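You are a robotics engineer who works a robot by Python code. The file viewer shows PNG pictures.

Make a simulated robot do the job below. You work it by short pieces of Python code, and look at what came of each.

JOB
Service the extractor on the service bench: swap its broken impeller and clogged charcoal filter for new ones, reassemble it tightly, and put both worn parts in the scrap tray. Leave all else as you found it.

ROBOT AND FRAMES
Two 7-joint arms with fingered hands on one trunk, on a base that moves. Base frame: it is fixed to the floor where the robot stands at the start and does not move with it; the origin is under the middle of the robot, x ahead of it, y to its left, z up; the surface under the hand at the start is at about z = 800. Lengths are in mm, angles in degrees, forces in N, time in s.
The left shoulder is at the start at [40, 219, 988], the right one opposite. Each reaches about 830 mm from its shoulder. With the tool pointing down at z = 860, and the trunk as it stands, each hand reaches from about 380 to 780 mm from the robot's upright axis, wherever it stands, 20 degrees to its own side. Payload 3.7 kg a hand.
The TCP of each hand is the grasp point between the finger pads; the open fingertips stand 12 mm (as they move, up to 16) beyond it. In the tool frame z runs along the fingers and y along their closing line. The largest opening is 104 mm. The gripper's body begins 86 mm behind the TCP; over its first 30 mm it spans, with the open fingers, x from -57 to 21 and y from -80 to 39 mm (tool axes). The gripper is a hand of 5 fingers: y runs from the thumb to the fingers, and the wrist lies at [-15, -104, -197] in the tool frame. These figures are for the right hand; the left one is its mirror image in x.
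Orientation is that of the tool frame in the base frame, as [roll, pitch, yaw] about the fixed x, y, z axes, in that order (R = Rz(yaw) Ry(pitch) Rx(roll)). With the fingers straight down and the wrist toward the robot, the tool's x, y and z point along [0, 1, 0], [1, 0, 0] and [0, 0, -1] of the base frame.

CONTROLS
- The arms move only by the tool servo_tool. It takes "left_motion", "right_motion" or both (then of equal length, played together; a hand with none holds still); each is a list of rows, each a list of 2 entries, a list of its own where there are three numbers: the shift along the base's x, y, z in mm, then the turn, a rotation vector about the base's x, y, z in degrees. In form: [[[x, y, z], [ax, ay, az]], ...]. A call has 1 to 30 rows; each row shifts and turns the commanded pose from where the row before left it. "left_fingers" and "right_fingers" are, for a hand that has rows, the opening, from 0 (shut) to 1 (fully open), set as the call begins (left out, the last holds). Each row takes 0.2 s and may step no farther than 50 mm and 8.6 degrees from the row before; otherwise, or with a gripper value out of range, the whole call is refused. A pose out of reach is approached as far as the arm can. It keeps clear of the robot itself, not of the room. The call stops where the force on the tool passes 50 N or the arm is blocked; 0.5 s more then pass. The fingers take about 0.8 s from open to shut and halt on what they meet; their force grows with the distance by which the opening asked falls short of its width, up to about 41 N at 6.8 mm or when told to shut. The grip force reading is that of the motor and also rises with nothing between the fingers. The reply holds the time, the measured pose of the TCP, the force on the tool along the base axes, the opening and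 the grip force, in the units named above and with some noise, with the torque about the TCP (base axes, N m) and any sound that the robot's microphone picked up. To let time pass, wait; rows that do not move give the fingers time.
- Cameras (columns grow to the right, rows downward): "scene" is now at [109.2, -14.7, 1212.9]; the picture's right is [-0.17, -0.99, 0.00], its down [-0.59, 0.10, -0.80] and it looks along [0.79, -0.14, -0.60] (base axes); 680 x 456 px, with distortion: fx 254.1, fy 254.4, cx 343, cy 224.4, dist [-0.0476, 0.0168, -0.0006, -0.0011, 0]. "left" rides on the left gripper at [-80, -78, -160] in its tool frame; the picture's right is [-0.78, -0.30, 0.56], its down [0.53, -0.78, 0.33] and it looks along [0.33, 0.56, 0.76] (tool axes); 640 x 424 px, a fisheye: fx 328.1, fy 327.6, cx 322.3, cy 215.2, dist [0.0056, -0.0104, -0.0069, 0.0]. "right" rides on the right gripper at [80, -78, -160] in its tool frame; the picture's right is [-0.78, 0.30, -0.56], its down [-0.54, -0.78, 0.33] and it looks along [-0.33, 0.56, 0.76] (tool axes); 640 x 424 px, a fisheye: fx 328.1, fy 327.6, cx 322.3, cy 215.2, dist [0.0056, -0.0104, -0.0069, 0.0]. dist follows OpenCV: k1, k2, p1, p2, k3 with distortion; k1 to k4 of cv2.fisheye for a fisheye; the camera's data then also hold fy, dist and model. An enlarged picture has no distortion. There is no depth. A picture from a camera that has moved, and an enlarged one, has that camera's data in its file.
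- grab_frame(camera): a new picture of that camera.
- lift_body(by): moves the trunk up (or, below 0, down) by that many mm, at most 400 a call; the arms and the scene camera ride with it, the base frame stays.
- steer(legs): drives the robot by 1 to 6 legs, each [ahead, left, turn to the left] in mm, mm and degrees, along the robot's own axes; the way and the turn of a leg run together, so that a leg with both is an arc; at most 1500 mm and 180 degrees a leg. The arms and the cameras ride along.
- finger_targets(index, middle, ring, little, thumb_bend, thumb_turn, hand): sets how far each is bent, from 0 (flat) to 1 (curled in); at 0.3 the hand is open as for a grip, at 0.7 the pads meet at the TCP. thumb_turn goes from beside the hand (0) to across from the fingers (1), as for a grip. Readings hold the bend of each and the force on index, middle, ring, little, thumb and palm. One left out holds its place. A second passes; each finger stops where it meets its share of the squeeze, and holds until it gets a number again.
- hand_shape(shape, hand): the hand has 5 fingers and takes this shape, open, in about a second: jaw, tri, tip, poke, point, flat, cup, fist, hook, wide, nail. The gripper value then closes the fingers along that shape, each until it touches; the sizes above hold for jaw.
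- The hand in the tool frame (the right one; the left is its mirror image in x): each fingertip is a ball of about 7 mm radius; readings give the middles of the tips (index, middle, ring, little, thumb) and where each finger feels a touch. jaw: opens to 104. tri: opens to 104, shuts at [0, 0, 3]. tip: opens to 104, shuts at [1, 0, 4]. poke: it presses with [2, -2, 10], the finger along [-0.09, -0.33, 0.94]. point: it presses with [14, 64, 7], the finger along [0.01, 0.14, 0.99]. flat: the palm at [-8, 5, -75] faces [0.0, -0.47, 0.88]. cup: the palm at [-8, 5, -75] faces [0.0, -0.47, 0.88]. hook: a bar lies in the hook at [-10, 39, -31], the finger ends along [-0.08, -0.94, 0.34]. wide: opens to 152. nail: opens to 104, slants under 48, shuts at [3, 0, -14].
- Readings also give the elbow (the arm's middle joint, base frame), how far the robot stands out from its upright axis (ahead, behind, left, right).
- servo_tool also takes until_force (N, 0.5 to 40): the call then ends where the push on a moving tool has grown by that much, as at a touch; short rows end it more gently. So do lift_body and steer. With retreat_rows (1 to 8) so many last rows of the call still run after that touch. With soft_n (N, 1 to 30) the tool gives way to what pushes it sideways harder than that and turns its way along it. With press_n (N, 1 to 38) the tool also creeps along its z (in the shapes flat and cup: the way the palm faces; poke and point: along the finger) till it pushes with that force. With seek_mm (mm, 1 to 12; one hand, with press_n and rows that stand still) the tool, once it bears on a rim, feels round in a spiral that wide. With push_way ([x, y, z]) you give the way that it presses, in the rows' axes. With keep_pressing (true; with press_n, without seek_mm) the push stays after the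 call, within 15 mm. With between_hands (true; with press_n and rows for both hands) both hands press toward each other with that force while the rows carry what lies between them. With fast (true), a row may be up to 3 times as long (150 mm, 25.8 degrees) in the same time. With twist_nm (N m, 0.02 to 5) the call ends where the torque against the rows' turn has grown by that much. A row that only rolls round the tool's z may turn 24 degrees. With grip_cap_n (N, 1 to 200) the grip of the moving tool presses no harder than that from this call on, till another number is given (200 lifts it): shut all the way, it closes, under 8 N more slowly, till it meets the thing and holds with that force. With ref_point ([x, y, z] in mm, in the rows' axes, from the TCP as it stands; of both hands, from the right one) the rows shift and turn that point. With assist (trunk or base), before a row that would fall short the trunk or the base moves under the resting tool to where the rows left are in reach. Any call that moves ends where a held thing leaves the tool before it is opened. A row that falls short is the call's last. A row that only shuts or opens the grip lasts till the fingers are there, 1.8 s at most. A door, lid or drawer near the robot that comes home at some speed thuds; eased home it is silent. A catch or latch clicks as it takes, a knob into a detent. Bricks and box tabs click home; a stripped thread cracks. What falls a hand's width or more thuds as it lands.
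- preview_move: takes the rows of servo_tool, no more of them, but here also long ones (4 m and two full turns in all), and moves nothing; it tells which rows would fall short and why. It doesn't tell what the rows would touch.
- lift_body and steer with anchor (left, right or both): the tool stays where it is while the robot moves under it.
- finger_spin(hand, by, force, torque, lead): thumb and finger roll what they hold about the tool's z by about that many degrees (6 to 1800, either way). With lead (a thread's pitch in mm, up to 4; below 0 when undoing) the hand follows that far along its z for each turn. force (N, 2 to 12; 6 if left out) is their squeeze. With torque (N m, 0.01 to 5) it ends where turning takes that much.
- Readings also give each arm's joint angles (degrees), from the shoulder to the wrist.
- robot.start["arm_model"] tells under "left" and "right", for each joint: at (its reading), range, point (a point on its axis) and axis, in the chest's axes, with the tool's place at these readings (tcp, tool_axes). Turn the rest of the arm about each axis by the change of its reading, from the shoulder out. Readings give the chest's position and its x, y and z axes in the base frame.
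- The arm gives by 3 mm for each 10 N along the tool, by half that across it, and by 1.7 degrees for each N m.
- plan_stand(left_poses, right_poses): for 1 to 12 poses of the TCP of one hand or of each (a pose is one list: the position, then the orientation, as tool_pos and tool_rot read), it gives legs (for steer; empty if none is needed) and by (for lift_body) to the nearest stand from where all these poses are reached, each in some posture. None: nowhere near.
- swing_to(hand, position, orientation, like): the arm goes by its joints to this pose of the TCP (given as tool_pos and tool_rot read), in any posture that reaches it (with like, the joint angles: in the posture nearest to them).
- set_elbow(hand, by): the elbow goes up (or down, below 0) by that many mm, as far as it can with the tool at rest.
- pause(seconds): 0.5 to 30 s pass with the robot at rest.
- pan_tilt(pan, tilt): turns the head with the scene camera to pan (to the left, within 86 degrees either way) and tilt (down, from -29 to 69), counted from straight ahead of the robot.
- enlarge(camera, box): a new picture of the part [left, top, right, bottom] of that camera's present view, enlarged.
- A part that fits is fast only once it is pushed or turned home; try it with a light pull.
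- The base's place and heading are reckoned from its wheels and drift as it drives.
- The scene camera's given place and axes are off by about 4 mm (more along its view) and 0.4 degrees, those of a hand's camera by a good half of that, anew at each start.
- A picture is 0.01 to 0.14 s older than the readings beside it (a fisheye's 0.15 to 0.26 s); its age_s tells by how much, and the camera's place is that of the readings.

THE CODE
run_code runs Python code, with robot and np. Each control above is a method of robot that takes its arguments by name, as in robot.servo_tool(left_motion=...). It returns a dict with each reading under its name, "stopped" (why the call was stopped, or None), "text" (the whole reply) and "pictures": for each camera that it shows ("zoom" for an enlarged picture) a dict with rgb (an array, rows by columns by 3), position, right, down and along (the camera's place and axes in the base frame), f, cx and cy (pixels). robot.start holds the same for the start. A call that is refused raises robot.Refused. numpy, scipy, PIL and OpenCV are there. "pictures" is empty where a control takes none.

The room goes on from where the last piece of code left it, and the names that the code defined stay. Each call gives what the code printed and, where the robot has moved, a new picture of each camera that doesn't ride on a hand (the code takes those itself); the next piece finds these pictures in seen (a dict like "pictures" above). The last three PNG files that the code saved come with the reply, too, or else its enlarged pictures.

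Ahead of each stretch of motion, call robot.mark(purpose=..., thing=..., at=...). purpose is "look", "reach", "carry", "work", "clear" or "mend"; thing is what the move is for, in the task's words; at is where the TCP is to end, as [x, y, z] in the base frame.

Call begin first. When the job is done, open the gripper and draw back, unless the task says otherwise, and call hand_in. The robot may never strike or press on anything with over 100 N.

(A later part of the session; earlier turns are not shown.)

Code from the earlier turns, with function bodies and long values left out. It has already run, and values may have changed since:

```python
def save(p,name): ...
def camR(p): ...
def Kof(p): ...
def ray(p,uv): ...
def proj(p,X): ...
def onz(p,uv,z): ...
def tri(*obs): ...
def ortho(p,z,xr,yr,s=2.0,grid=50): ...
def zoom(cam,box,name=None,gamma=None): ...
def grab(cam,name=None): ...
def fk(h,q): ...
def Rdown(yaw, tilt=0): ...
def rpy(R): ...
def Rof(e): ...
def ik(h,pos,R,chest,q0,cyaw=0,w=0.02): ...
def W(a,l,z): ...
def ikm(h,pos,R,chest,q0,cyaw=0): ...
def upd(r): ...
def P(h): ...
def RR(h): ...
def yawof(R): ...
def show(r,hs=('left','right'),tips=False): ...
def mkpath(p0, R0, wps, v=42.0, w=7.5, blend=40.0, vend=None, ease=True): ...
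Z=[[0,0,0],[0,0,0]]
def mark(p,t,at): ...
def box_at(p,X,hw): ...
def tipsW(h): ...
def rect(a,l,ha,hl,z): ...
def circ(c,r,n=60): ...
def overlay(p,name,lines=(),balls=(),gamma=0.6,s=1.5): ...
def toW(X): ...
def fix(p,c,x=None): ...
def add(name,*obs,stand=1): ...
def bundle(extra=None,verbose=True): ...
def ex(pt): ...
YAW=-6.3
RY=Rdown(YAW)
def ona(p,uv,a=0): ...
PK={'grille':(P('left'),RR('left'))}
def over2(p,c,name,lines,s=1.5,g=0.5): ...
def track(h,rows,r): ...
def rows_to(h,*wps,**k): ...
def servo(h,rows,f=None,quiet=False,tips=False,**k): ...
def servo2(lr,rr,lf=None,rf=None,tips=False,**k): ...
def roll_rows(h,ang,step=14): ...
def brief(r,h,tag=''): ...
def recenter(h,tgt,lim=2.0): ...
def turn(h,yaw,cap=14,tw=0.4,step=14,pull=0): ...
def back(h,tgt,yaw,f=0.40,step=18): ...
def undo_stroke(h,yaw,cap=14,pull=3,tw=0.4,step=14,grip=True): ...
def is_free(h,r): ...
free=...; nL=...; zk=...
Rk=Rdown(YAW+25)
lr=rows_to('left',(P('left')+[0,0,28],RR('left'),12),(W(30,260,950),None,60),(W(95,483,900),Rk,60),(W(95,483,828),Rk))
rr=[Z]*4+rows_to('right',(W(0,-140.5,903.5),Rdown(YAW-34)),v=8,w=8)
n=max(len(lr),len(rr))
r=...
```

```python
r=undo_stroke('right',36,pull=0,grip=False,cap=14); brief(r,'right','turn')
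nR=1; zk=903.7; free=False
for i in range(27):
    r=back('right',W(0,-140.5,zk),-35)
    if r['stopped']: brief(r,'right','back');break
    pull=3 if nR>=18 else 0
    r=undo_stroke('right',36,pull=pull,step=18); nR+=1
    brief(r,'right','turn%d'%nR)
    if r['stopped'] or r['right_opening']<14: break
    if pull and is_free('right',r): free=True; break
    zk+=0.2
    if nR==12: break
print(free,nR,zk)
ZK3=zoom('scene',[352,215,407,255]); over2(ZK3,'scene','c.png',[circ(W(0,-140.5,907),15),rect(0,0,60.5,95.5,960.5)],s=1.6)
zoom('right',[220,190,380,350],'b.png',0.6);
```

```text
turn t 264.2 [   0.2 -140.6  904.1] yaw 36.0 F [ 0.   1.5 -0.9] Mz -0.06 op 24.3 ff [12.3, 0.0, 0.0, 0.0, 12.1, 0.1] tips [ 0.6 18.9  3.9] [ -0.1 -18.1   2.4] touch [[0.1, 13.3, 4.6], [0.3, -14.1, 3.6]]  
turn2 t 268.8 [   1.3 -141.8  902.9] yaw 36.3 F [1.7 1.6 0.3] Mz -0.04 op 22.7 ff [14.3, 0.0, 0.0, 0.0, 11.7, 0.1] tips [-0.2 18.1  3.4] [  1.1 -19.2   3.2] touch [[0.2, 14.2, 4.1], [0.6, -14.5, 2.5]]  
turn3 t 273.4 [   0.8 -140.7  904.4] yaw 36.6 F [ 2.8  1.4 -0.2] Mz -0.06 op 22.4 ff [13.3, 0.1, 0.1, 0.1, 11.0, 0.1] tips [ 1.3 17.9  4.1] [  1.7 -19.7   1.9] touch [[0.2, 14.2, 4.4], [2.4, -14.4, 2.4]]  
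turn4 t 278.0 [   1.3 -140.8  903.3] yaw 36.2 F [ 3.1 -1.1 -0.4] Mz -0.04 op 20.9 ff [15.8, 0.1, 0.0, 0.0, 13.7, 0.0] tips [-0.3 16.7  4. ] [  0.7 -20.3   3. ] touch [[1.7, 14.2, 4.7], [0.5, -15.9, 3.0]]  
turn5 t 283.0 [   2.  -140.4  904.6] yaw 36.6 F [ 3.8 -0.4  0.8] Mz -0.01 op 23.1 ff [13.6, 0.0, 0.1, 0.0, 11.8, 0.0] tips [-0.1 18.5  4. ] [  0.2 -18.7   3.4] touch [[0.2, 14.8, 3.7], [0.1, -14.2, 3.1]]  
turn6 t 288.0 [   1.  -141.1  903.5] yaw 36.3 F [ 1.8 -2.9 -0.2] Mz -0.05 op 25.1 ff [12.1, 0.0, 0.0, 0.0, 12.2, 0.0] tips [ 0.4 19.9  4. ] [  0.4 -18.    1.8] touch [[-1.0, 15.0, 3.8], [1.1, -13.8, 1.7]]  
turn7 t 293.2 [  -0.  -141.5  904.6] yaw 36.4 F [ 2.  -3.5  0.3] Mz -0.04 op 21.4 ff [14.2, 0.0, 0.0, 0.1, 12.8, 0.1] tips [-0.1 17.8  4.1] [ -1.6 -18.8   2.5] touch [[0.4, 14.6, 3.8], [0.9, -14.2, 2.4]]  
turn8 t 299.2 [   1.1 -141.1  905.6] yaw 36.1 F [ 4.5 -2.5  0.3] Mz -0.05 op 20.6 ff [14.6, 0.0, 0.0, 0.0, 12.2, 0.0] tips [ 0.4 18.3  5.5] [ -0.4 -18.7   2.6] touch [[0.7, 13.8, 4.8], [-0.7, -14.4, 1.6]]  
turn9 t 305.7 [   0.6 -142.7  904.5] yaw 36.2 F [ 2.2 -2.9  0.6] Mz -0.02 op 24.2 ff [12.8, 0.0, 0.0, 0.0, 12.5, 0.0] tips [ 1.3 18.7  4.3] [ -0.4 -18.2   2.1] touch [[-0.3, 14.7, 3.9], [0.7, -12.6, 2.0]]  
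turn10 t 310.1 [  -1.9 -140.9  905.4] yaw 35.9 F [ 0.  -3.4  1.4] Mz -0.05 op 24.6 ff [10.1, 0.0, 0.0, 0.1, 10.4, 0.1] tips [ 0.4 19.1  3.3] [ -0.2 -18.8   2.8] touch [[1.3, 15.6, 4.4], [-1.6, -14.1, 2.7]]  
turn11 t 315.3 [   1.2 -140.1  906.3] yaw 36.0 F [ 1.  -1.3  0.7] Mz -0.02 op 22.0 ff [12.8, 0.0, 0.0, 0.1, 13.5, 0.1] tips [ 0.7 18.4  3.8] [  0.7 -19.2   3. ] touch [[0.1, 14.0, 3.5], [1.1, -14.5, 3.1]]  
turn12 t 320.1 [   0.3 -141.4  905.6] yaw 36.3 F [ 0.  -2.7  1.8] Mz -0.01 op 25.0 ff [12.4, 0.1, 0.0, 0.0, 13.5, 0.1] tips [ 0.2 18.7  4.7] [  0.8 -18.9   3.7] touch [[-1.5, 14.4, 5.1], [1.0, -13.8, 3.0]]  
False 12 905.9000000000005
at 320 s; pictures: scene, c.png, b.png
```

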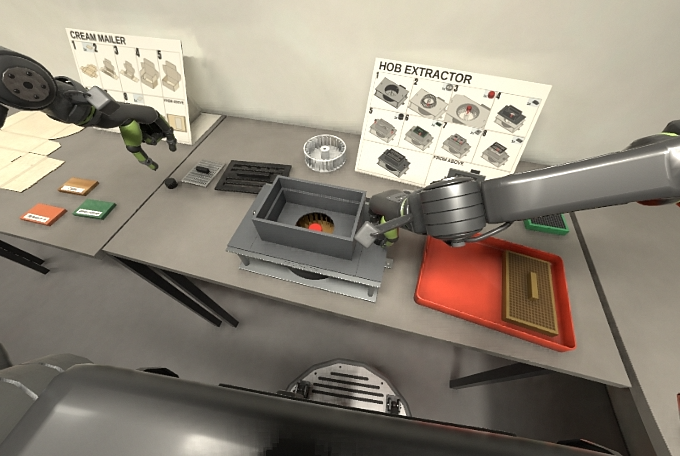

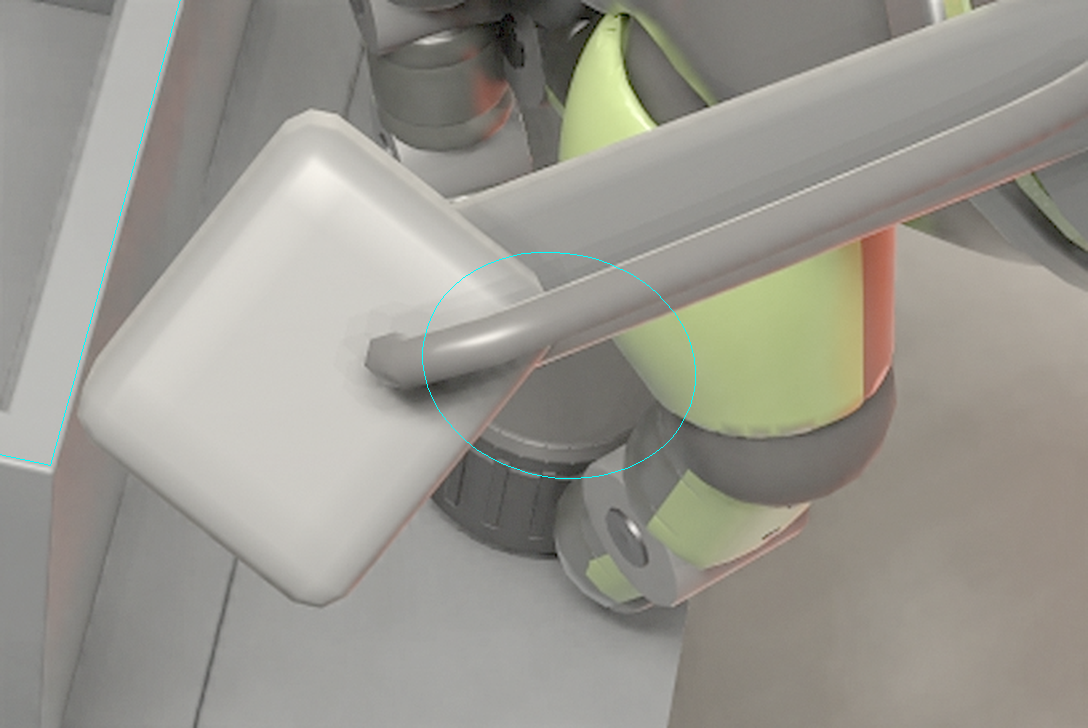

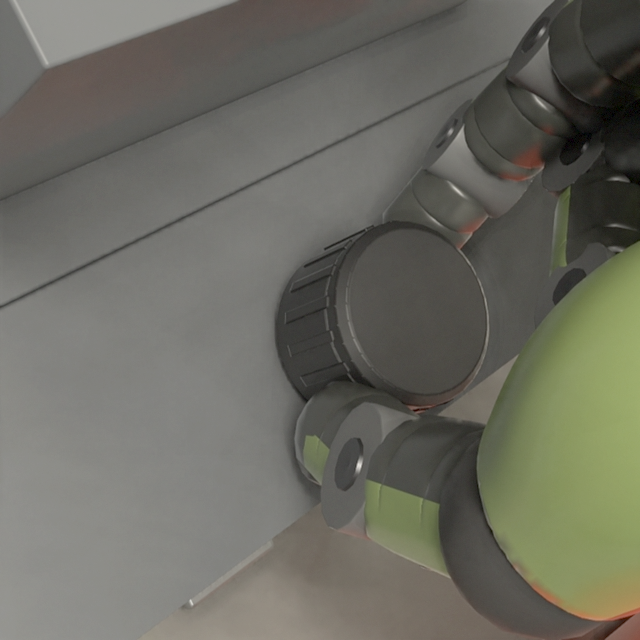

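```python
for i in range(16):
    r=back('right',W(0.6,-141.2,zk),-35)
    if r['stopped']: brief(r,'right','back');break
    pull=3 if nR>=17 else 0
    r=undo_stroke('right',36,pull=pull,step=18); nR+=1
    brief(r,'right','turn%d'%nR)
    if r['stopped'] or r['right_opening']<14: break
    if pull and is_free('right',r): free=True; break
    zk+=0.2
print(free,nR,zk)
zoom('right',[220,190,380,350],'b.png',0.6);
```

```text
turn13 t 324.7 [   0.3 -140.9  906.4] yaw 36.2 F [ 1.9 -1.3  0.8] Mz -0.03 op 23.5 ff [14.0, 0.0, 0.0, 0.0, 12.9, 0.1] tips [-0.5 18.3  3.9] [  1.  -20.9   2. ] touch [[1.1, 13.7, 4.3], [1.3, -15.2, 3.3]]  
turn14 t 329.9 [   1.4 -139.3  905.9] yaw 35.9 F [ 1.9  0.2 -0.2] Mz -0.06 op 21.2 ff [15.0, 0.1, 0.0, 0.1, 12.8, 0.1] tips [ 0.6 16.5  3.9] [  0.6 -20.1   3.6] touch [[-0.9, 13.4, 3.6], [1.6, -14.3, 2.9]]  
turn15 t 334.0 [   1.3 -140.2  906.9] yaw 36.4 F [ 2.8  0.5 -0.2] Mz 0.01 op 22.2 ff [13.5, 0.0, 0.1, 0.1, 11.2, 0.1] tips [-0.3 17.6  3.7] [  1.3 -20.6   2.9] touch [[-0.5, 13.8, 4.7], [1.6, -14.3, 2.8]]  
turn16 t 339.0 [   0.8 -141.9  907. ] yaw 36.2 F [ 2.7 -0.9 -0.2] Mz -0.05 op 24.1 ff [12.8, 0.1, 0.1, 0.0, 10.7, 0.0] tips [ 0.6 18.2  3.9] [  1.1 -19.2   3. ] touch [[1.9, 13.6, 3.6], [2.3, -13.6, 2.5]]  
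turn17 t 344.0 [   0.5 -140.   905.3] yaw 36.2 F [2.  0.9 0. ] Mz -0.02 op 22.9 ff [15.1, 0.0, 0.0, 0.0, 12.5, 0.1] tips [-0.2 16.6  3.8] [  0.3 -20.4   1.1] touch [[1.1, 13.5, 4.4], [0.7, -14.5, 2.6]]  
turn18 t 349.3 [   0.7 -141.3  908.9] yaw 36.2 F [ 1.2  0.8 -5.4] Mz -0.02 op 22.3 ff [12.1, 0.1, 0.1, 0.0, 11.4, 0.0] tips [-0.2 17.3  4.1] [  1.1 -19.    3.3] touch [[-0.1, 13.3, 4.4], [1.4, -13.9, 2.5]]  
turn19 t 353.8 [   0.9 -140.9  906.8] yaw 36.1 F [ 0.9  1.9 -4.8] Mz -0.05 op 22.3 ff [13.7, 0.0, 0.0, 0.0, 12.2, 0.0] tips [ 0.4 17.7  4.4] [  2.3 -19.5   3.6] touch [[0.3, 14.3, 4.1], [1.7, -15.1, 3.2]]  
turn20 t 358.1 [  -0.2 -141.4  907.7] yaw 36.5 F [ 2.6  2.  -5.1] Mz -0.03 op 21.4 ff [13.9, 0.0, 0.1, 0.1, 11.3, 0.0] tips [-0.1 18.   3.8] [  2.3 -19.    3.4] touch [[0.4, 13.5, 3.6], [1.7, -13.4, 2.3]]  
turn21 t 362.8 [   2.1 -141.1  908.5] yaw 36.1 F [ 0.1  0.6 -4.9] Mz -0.06 op 24.0 ff [11.9, 0.0, 0.1, 0.0, 11.6, 0.0] tips [ 0.2 17.7  3.9] [  2.3 -18.9   2.8] touch [[0.4, 14.0, 3.8], [1.8, -13.4, 2.5]]  
turn22 t 367.3 [   1.4 -140.4  911. ] yaw 36.4 F [ 1.   1.3 -0.5] Mz 0.0 op 23.6 ff [13.0, 0.0, 0.0, 0.0, 12.8, 0.0] tips [ 0.  17.4  3.2] [  1.  -20.3   2.9] touch [[-0.1, 13.4, 4.1], [0.3, -15.8, 3.2]]  
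  pull t 368.4 [   0.9 -141.8  916.2] yaw 36.1 F [-0.1  0.5 -0.2] Mz 0.02 op 24.6 ff [5.8, 0.1, 0.1, 0.0, 5.9, 0.1] tips [-0.1 17.6  4.4] [ -1.2 -21.5   2.7] touch [[-0.5, 12.6, 3.9], [-0.5, -16.4, 2.8]]  
True 22 907.700000000001
at 368 s; pictures: scene, b.png
```

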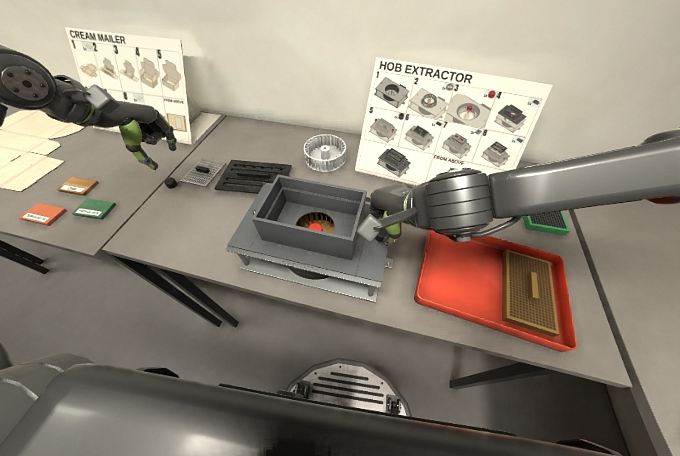

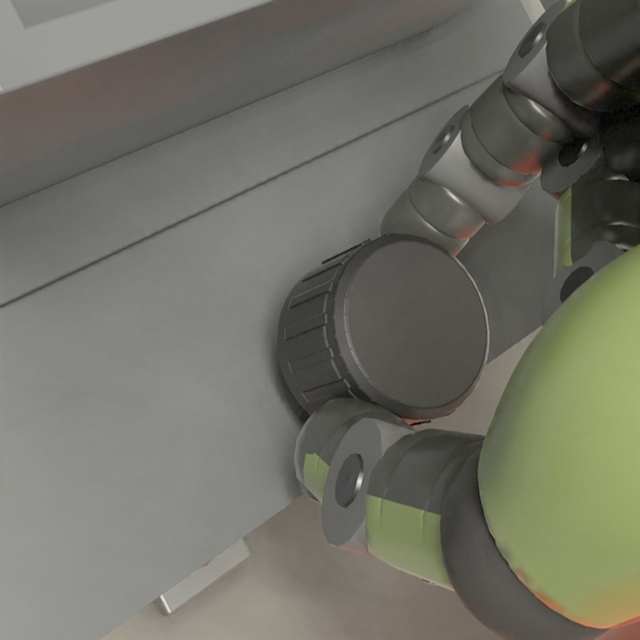

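```python
G_kR=(P('right'),RR('right'))
mark('carry','right cover knob',[645,-185,817])
rr=rows_to('right',(P('right')+[0,0,26],RR('right'),12),([560,-60,945],None,60),([645,-185,900],Rdown(-10),60),([645,-185,827],Rdown(-10)))
print(robot.preview_move(right_motion=rr)['text'])
r=upd(robot.hand_shape(shape='wide',hand='left')); print(r['left_fingertips'])
lr=[Z]*2+rows_to('left',(W(0,130,1010),RY,50),(W(0,-4,1005),RY,20),(W(0,-6,975),RY))
r=servo2(lr,rr,tips=True)
if not r['stopped']:
    r=servo('right',[[[0,0,-3],[0,0,0]]]*7,until_force=2.5,tips=True)
grab('left','a.png'); grab('right','b.png')
zoom('scene',[235,130,385,260],'c.png',0.7);
```

```text
every row is in reach
right fingertips at the last pose, as now bent (base frame): [[663.0, -188.0, 823.0], [642.0, -193.0, 886.0], [637.0, -208.0, 893.0], [633.0, -220.0, 898.0], [624.0, -182.0, 824.0]]
[[-5.1, 80.7, -13.5], [11.3, 82.6, -11.9], [28.3, 78.5, -13.2], [47.5, 68.8, -29.0], [0.5, -82.6, -13.4]]
t 373.3 stopped: None
  left [496.1 163.8 975.2] [-179.7   -0.1   83.6] F [-0.2  0.1  0.5] M [0.0, -0.01, 0.02] open 152.0 grip 0.0 [0.1, 0.1, 0.0, 0.1, 0.0, 0.1] q [ 114.   43. -107.  134.   66.  -75.   89.]
   tips [[-6.1, 81.6, -15.1], [11.6, 83.3, -11.9], [28.4, 82.7, -16.8], [45.5, 77.6, -39.3], [-0.2, -82.6, -15.1]]
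  right [ 645.  -184.3  826.8] [-180.     0.    79.8] F [ 0.1 -0.1 -0.5] M [0.01, 0.01, 0.0] open 24.7 grip 6.4 [5.6, 0.0, 0.0, 0.1, 5.5, 0.0] q [  98.   45. -121.  100. -131.   54.  -94.]
   tips [[-0.1, 17.6, 4.4], [-8.4, -2.3, -58.9], [-25.2, -4.7, -66.1], [-37.8, -6.2, -72.0], [0.3, -22.0, 2.6]]
  + right_touch [[-1.6, 13.3, 3.8], None, None, None, [0.5, -15.0, 3.3]]
  + left joints allow a turn about the tool's z of [240.0, -130.0]
  + right joints allow a turn about the tool's z of [140.0, -30.0]
t 375.1 stopped: stopped in row 6 (right hand): the force on the tool changed by as much as was asked; the commanded pose now lies on the row's line, as far along as the tool got
  right [ 645.5 -183.2  815.1] [-179.9   -0.1   79.7] F [-0.1  0.4  0.5] M [0.01, 0.01, -0.01] open 23.8 grip 7.7 [7.1, 0.0, 0.0, 0.0, 7.0, 0.0] q [  96.   45. -121.   99. -132.   53.  -93.]
   tips [[1.2, 17.2, 3.8], [-8.4, -2.3, -58.9], [-25.2, -4.7, -66.1], [-37.8, -6.2, -72.0], [0.3, -22.0, 2.6]]
  + right_touch [[-0.5, 13.0, 4.2], None, None, None, [1.2, -15.0, 2.8]]
  + right joints allow a turn about the tool's z of [130.0, -30.0]
  + stopped in row 6 (right hand) the force on the tool changed by as much as was asked; the commanded pose now lies on the row's line, as far along as the tool got
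at 375 s; pictures: scene, a.png, b.png, c.png
```

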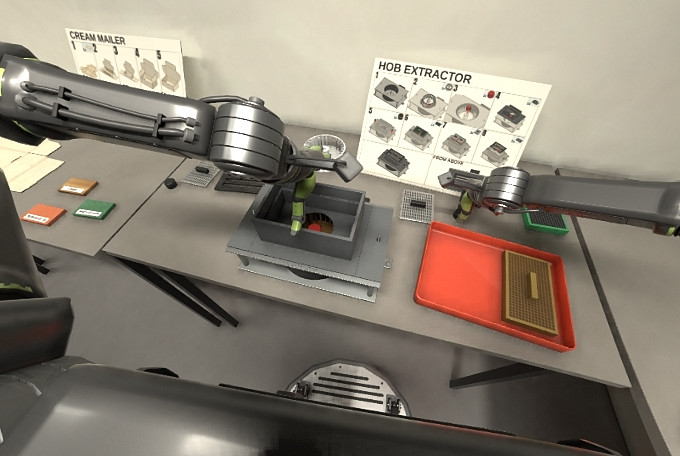

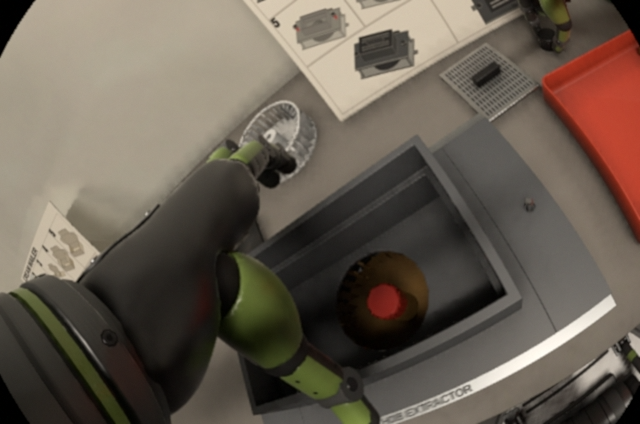

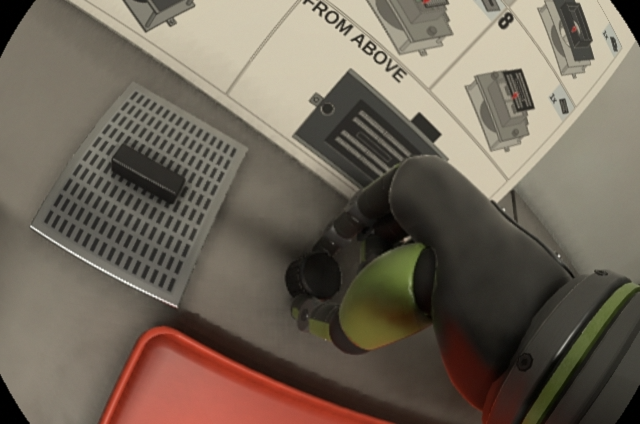

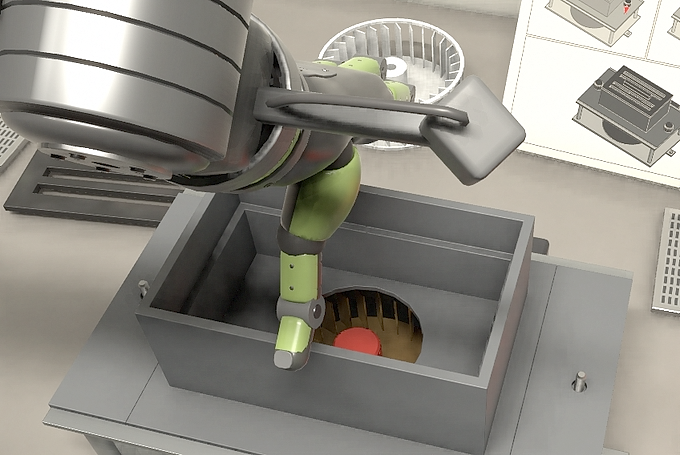

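```python
PK['kR']=(P('right'),RR('right'))
mark('clear','right cover knob',[560,-130,960])
r=servo('right',[Z,Z],f=0.46,quiet=True)
mark('reach','extractor cover',W(0,-4,946))
rr=rows_to('right',(P('right')+[0,0,55],RR('right'),30),([560,-140,960],RY))
lr=rows_to('left',(W(0,-4,946),RY),v=8)
r=servo2(lr,rr)
mark('work','extractor cover',P('left'))
r=servo('left',[Z,Z,Z,Z],f=0,grip_cap_n=38,tips=True); print(toW(P('left')))
HC0=zoom('left',[230,60,640,424],'a.png',0.6)
zoom('scene',[235,130,385,260],'c.png',0.7);
```

```text
t 378.7 stopped: None
  left [493.6 165.  944.7] [-179.7   -0.1   83.6] F [ 0.2 -0.4 -0.5] M [0.0, -0.03, 0.0] open 152.0 grip 0.1 [0.0, 0.0, 0.1, 0.0, 0.1, 0.0] q [ 110.   43. -109.  134.   60.  -74.   91.]
  right [ 560.2 -140.8  958.1] [-179.8    0.2   83.7] F [-0.2 -0.3 -0.7] M [-0.02, -0.01, -0.02] open 47.1 grip 0.0 [0.0, 0.1, 0.1, 0.0, 0.0, 0.0] q [ 116.   51. -116.  123. -117.   70.  -95.]
  + left joints allow a turn about the tool's z of [240.0, -130.0]
  + right joints allow a turn about the tool's z of [300.0, -50.0]
t 380.9 stopped: None
  left [493.2 164.3 945. ] [179.8  -0.1  83. ] F [1.1 1.5 3.9] M [-0.01, -0.14, -0.26] open 119.6 grip 38.1 [23.9, 12.3, 6.3, 0.5, 42.0, 0.0] q [ 111.   44. -109.  134.   59.  -74.   91.]
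   tips [[-6.3, 66.3, -1.4], [11.0, 65.3, 1.6], [27.9, 66.3, -2.3], [43.2, 57.4, -19.7], [-0.9, -65.5, -3.4]]
  + left_mean force [1.16, 0.2, 1.3]
  + left_touch [[-5.5, 61.3, -14.2], [10.6, 60.8, 1.7], [28.0, 61.2, -6.7], [43.2, 57.0, -13.5], [-1.6, -61.4, -13.5]]
  + right_mean force [0.06, -0.05, 0.08]
  + left joints allow a turn about the tool's z of [240.0, -130.0]
[ -2.2  -5.5 945. ]
at 381 s; pictures: scene, a.png, c.png
```

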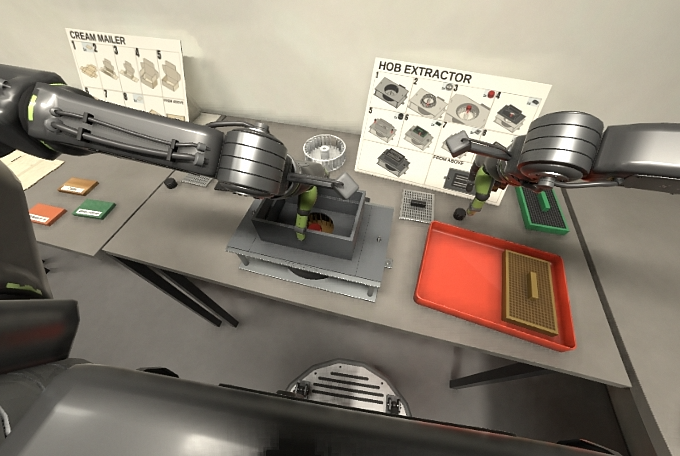

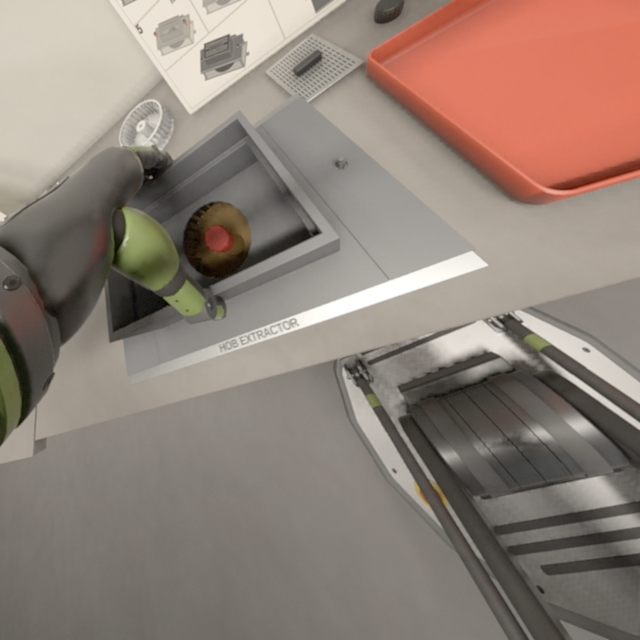

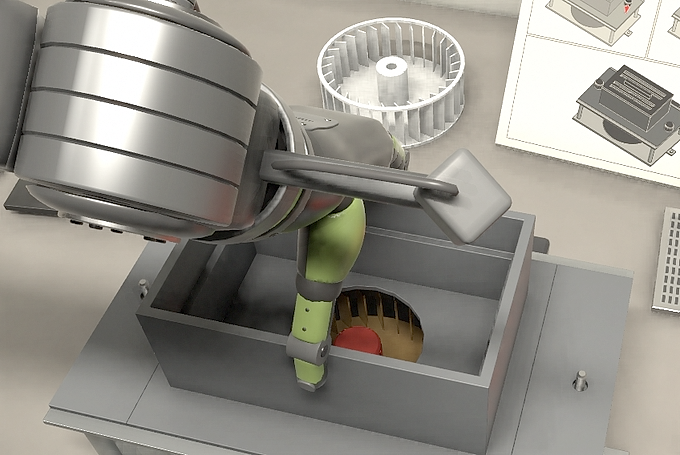

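```python
G_cov=(P('left'),RR('left'))
mark('carry','extractor cover',W(-35,362,865))
r=servo('left',[[[0,0,d],[0,0,0]] for d in (2,3,4,5,6,6,4)]+[Z,Z],tips=True); print(toW(P('left')))
HC1=zoom('left',[230,60,640,424],'a.png',0.6)
zoom('scene',[215,130,405,290],'c.png',0.7);
```

```text
t 383.0 stopped: None
  left [494.7 166.7 975.1] [-179.7    0.1   83.5] F [ 0.1  0.6 -5.8] M [-0.06, 0.0, -0.03] open 115.1 grip 38.2 [26.5, 13.3, 8.5, 0.3, 47.8, 0.1] q [ 115.   44. -106.  134.   66.  -75.   88.]
   tips [[-6.2, 66.7, -2.7], [10.4, 65.2, 1.9], [27.0, 66.1, -2.8], [43.4, 56.5, -18.8], [0.2, -66.2, -1.9]]
  + left_mean force [-0.12, 0.36, -5.62]
  + left_touch [[-7.2, 62.6, -13.8], [10.6, 62.0, 1.2], [27.8, 62.0, -6.4], None, [-1.7, -60.1, -12.1]]
  + right_mean force [0.61, 0.08, -0.09]
  + left joints allow a turn about the tool's z of [240.0, -130.0]
[ -0.9  -3.  975.1]
at 383 s; pictures: scene, a.png, c.png
```

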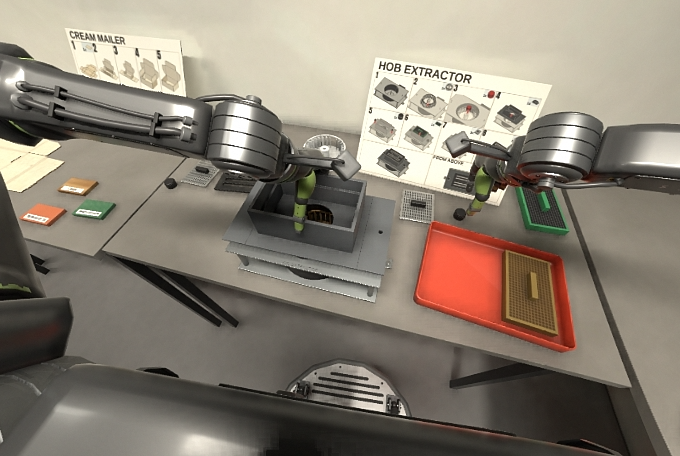

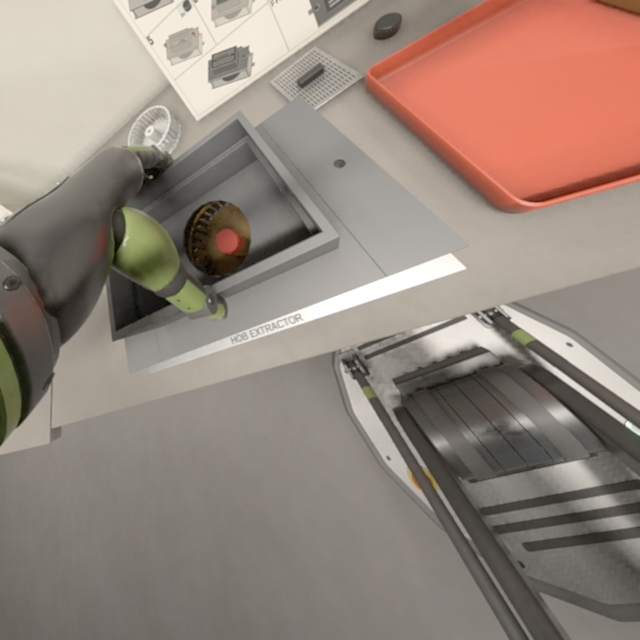

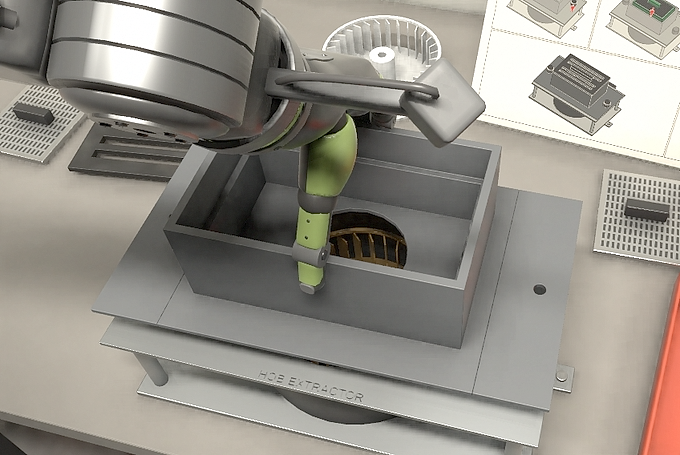

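```python
S2=seen['scene']; q=fix(S2,'scene')
print([toW(onz(q,uv,801)) for uv in [(101,249),(200,277),(400,328),(164,183)]])
lr=rows_to('left',(W(-10,200,985),RY),(W(-33,352,975),RY,45),(W(-33,352,878),RY),v=38)
print(robot.preview_move(left_motion=lr)['text'])
overlay(q,'a.png',[rect(-33,357,90,160,801)],s=2,gamma=1)
```

```text
[array([-139.5,  519.7,  801. ]), array([-141.4,  235.3,  801. ]), array([-138.4, -217.4,  801. ]), array([ 98.1, 515.2, 801. ])]
every row is in reach
left fingertips at the last pose, as now bent (base frame): [[567.0, 509.0, 881.0], [568.0, 526.0, 877.0], [570.0, 542.0, 881.0], [563.0, 558.0, 897.0], [436.0, 530.0, 880.0]]
at 383 s; pictures: scene, a.png
```

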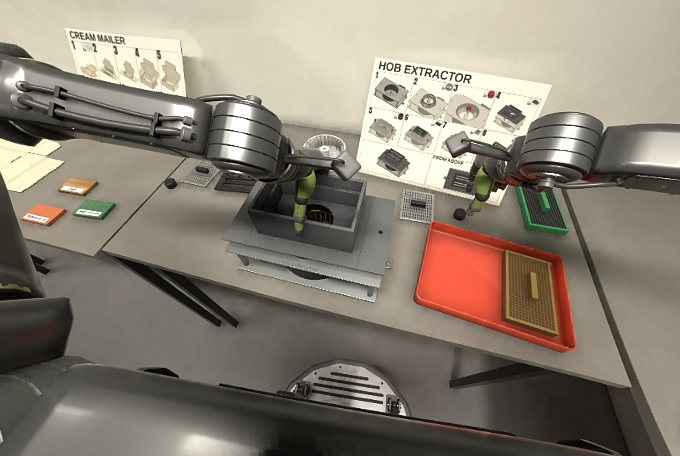

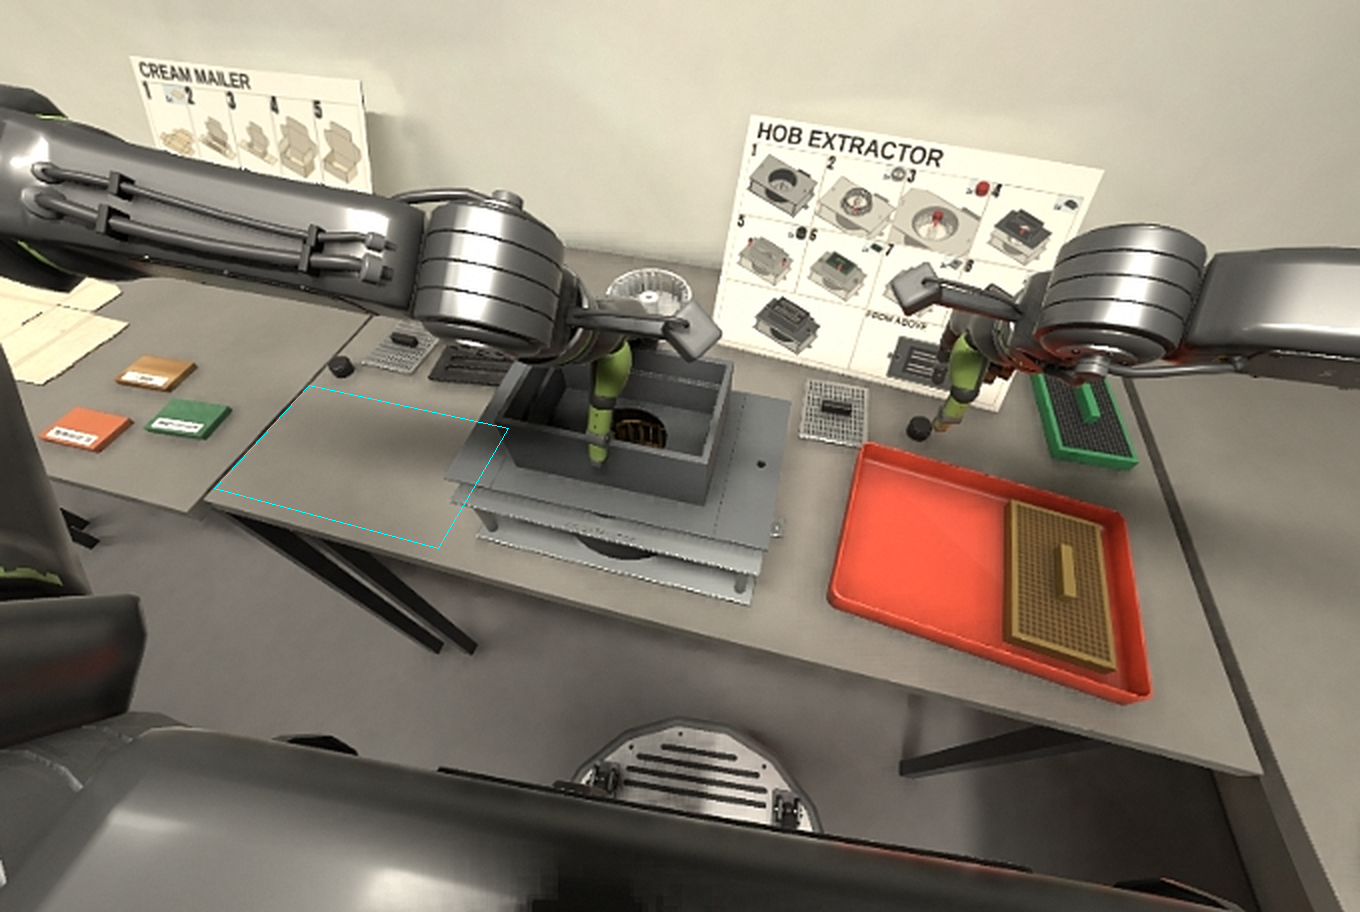

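```python
lr=rows_to('left',(W(-15,200,985),RY),(W(-31,350,980),RY,45),(W(-31,350,874),RY),v=38)
r=servo('left',lr)
if not r['stopped']:
    r=servo('left',[[[0,0,-3],[0,0,0]]]*8,until_force=7,tips=True)
print(toW(P('left')))
grab('left','a.png')
ZS6=zoom('scene',[260,180,370,265],'b.png',0.7)
ZS7=zoom('scene',[215,160,405,305],'c.png',0.7)
```

```text
t 387.0 stopped: None
  left [503.6 519.3 874.5] [-179.8    0.1   83.5] F [-0.7  0.2 -6.3] M [-0.04, 0.0, -0.01] open 114.6 grip 37.7 [25.7, 15.0, 9.8, 0.2, 49.8, 0.1] q [ 109.   97. -118.  108.   80.  -46.    9.]
  + left_touch [[-7.2, 62.9, -13.6], [9.9, 61.9, 2.2], [27.3, 61.1, -5.8], None, [-0.9, -60.5, -10.6]]
  + left joints allow a turn about the tool's z of [170.0, -160.0]
t 388.8 stopped: stopped in row 6 (left hand): the force on the tool changed by as much as was asked; the commanded pose now lies on the row's line, as far along as the tool got
  left [504.1 520.7 864.2] [-179.3    0.1   83.5] F [-0.4  0.  -4.5] M [-0.04, 0.18, 0.01] open 114.4 grip 38.0 [25.9, 15.0, 10.1, 0.0, 49.9, 0.0] q [ 108.   96. -118.  108.   80.  -44.    9.]
   tips [[-6.9, 66.7, -2.0], [10.0, 64.7, 2.0], [27.1, 64.9, -3.5], [43.4, 56.5, -18.8], [-1.5, -67.7, -1.8]]
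  + left_touch [[-6.8, 62.1, -13.3], [9.6, 62.1, 2.3], [26.9, 61.2, -6.3], None, [-1.3, -59.6, -10.7]]
  + left joints allow a turn about the tool's z of [170.0, -160.0]
  + stopped in row 6 (left hand) the force on the tool changed by as much as was asked; the commanded pose now lies on the row's line, as far along as the tool got
[-30.4 349.9 864.2]
at 389 s; pictures: scene, a.png, b.png, c.png
```

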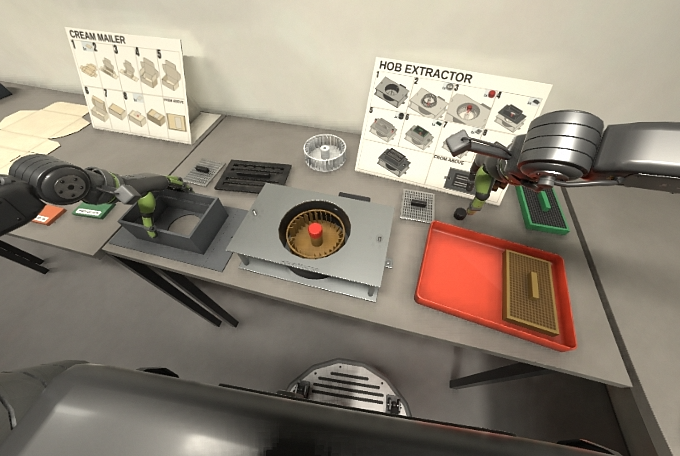

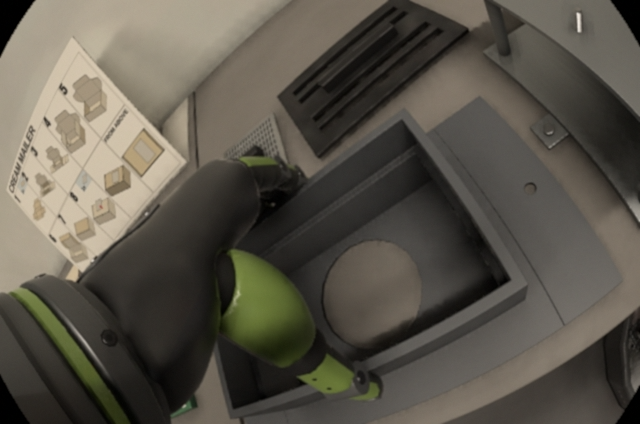

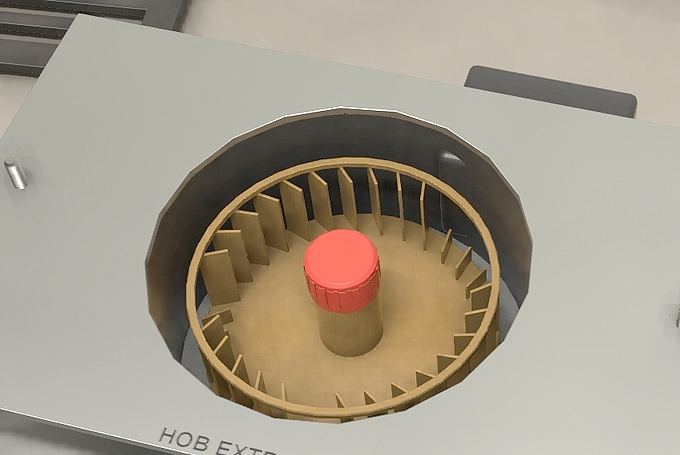

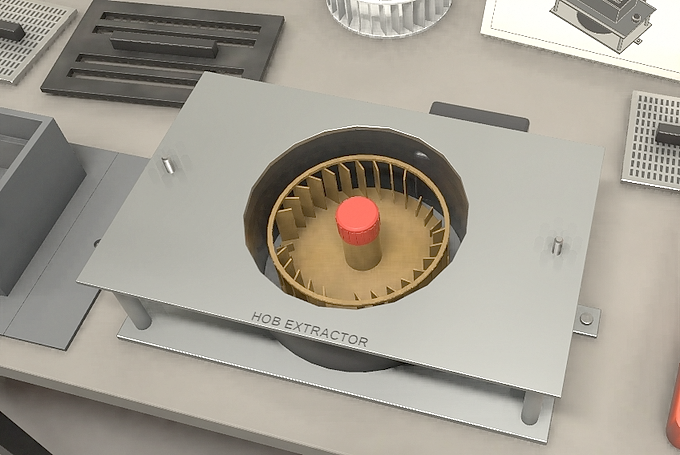

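```python
r=servo('left',[[[0,0,-1.5],[0,0,0]],[[0,0,-1.2],[0,0,0]],Z],quiet=True); print(r['left_contact_force'],r['left_moment'])
PK['cov']=(P('left'),RR('left'))
HC2=zoom('left',[230,60,640,424])
mark('clear','extractor cover',W(0,290,965))
r=servo('left',[Z,Z],f=1.0,quiet=True)
q=fix(ZS6,'scene')
nt=ona(q,(341,258)); print('nut top',nt,'nut bottom front',ona(q,(341,313),-14),'hub foot front',ona(q,(349,356),-14))
print('rim front/back',ona(q,(330,418),-62),ona(q,(355,158),62))
q7=fix(ZS7,'scene'); print('studs',ona(q7,(164.5,159)),ona(q7,(169.5,171)),ona(q7,(558.5,240)),ona(q7,(556,253)))
for uv in [(76,281),(560,395),(604,148),(203,71)]: print(toW(onz(q7,uv,884.5)))
overlay(q,'a.png',[circ(W(0,0,nt[2]),14),circ(W(0,0,nt[2]-18),14),circ(W(0,0,884.5),75),circ(W(0,0,872),63),circ(W(0,0,830),14)],s=2,gamma=.8)
```

```text
[0.1, 0.8, 2.9] [0.0, 0.29, -0.01]
nut top [  0.    0.1 879.5] nut bottom front [-14.   -2.7 860.5] hub foot front [-14.   -3.1 826.6]
rim front/back [-62.  -14.  861.5] [ 62.   15.1 865.9]
studs [  0.  141.8 896.5] [  0.  142.2 882.7] [   0.  -139.7  898.4] [   0.  -139.9  882.6]
[-100.   159.2  884.5]
[ -99.  -158.8  884.5]
[  97.8 -158.8  884.5]
[ 98.4 160.6 884.5]
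at 392 s; pictures: scene, a.png
```

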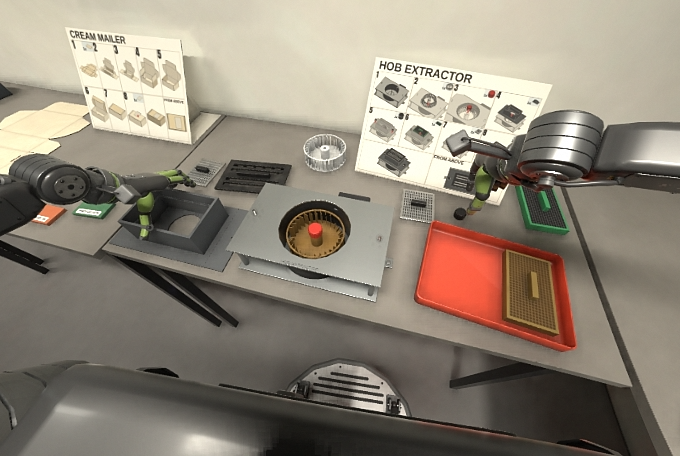

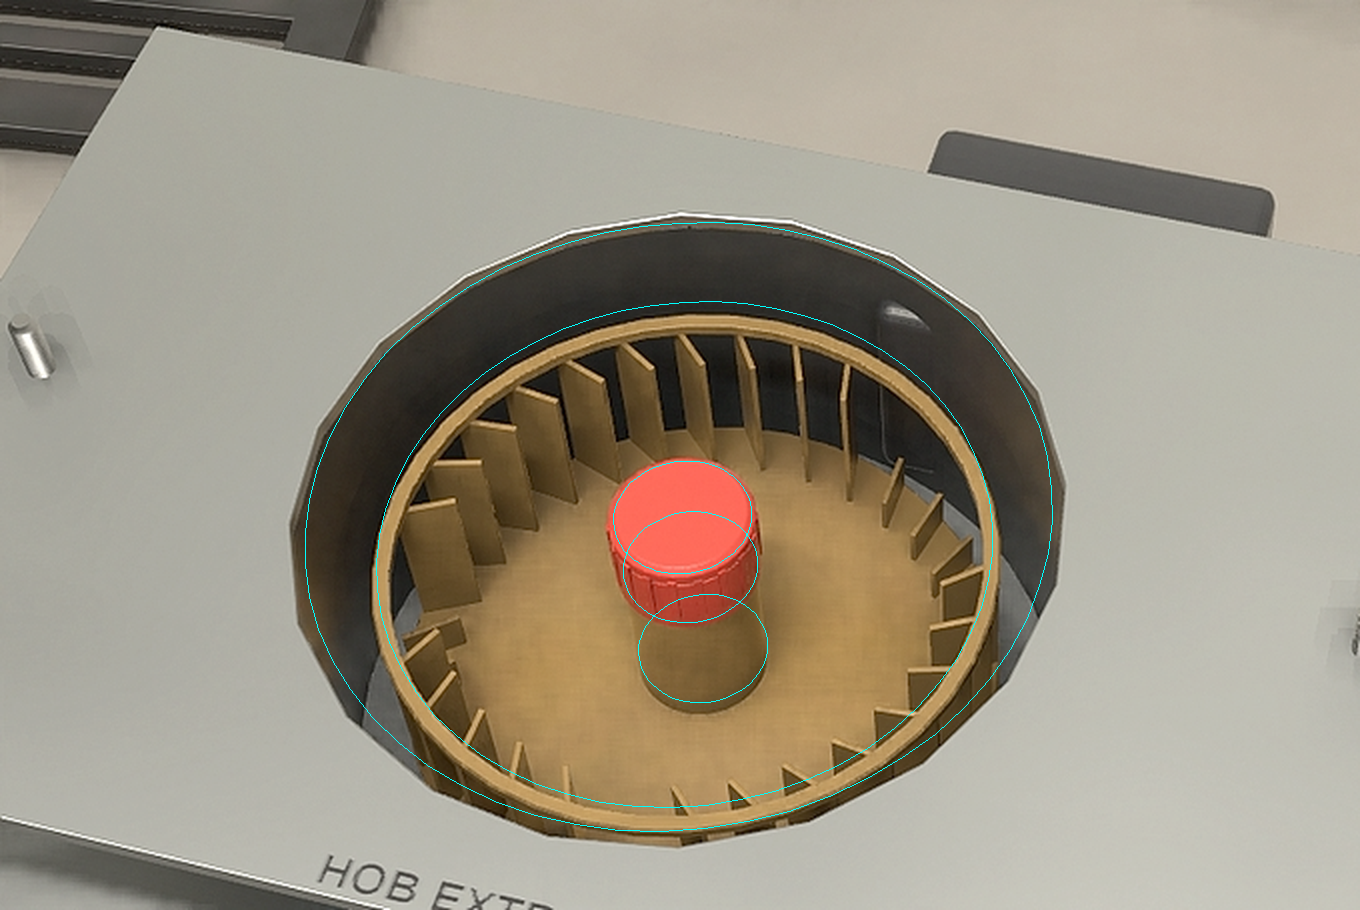

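```python
mark('reach','red impeller nut',W(0,0,876))
lr=rows_to('left',(P('left')+[0,0,70],RY,30),(W(-10,320,985),RY))
rr=[Z]*2+rows_to('right',(W(0,-60,950),Rdown(YAW-25),50),(W(0,0,935),Rdown(YAW-40),20),(W(0,0,900),Rdown(YAW-45)))
r=servo2(lr,rr,rf=0.45)
TR=tipsW('right'); H7=grab('right'); ZH7=zoom('right',box_at(H7,W(0,0,880),90))
overlay(fix(ZH7,'right'),'b.png',[circ(W(0,0,879.5),14),circ(W(0,0,861.5),15),circ(W(0,0,865),65)],[(TR[i],7) for i in (0,4)])
print(robot.preview_move(right_motion=[[[0,0,-24],[0,0,0]]]+roll_rows('right',120,20))['text'])
print(robot.preview_move(right_motion=[[[0,0,-24],[0,0,0]]]+roll_rows('right',-30,15))['text'])
```

```text
t 396.0 stopped: None
  left [520.5 487.7 982.2] [179.2  -0.1  83.6] F [ 0.5 -0.5 -1. ] M [0.03, 0.03, 0.02] open 151.2 grip 0.1 [0.0, 0.0, 0.0, 0.0, 0.0, 0.0] q [ 113.   92. -103.  112.   83.  -63.   15.]
  right [495.9 170.1 899.5] [179.9   0.2  38.6] F [0.  0.1 0.7] M [-0.05, 0.05, 0.03] open 46.6 grip 0.0 [0.1, 0.1, 0.1, 0.1, 0.1, 0.0] q [  94.  -18. -100.   78. -105.  111.  -36.]
  + left joints allow a turn about the tool's z of [170.0, -160.0]
  + right joints allow a turn about the tool's z of [20.0, -130.0]
every row is in reach
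right fingertips at the last pose, as now bent (base frame): [[506.0, 197.0, 871.0], [502.0, 163.0, 922.0], [516.0, 153.0, 930.0], [525.0, 147.0, 937.0], [484.0, 139.0, 872.0]]
right hand would fall short: row 3 (row 3: joint 2, 6 at its end (1 is at the shoulder); short by 2.0 mm and 4.0 degrees; no clear posture reaches the last pose from here; it does with the base 71.0 mm ahead and 71.0 to the left; it does with the tool turned by [15.0, 2.0, 0.0] degrees about the base axes; with assist the robot looks for a place from which the rows are in reach)
right fingertips at the last pose, as now bent (base frame): [[500.0, 139.0, 871.0], [486.0, 170.0, 922.0], [469.0, 172.0, 930.0], [458.0, 172.0, 937.0], [490.0, 200.0, 872.0]]
at 396 s; pictures: scene, b.png
```

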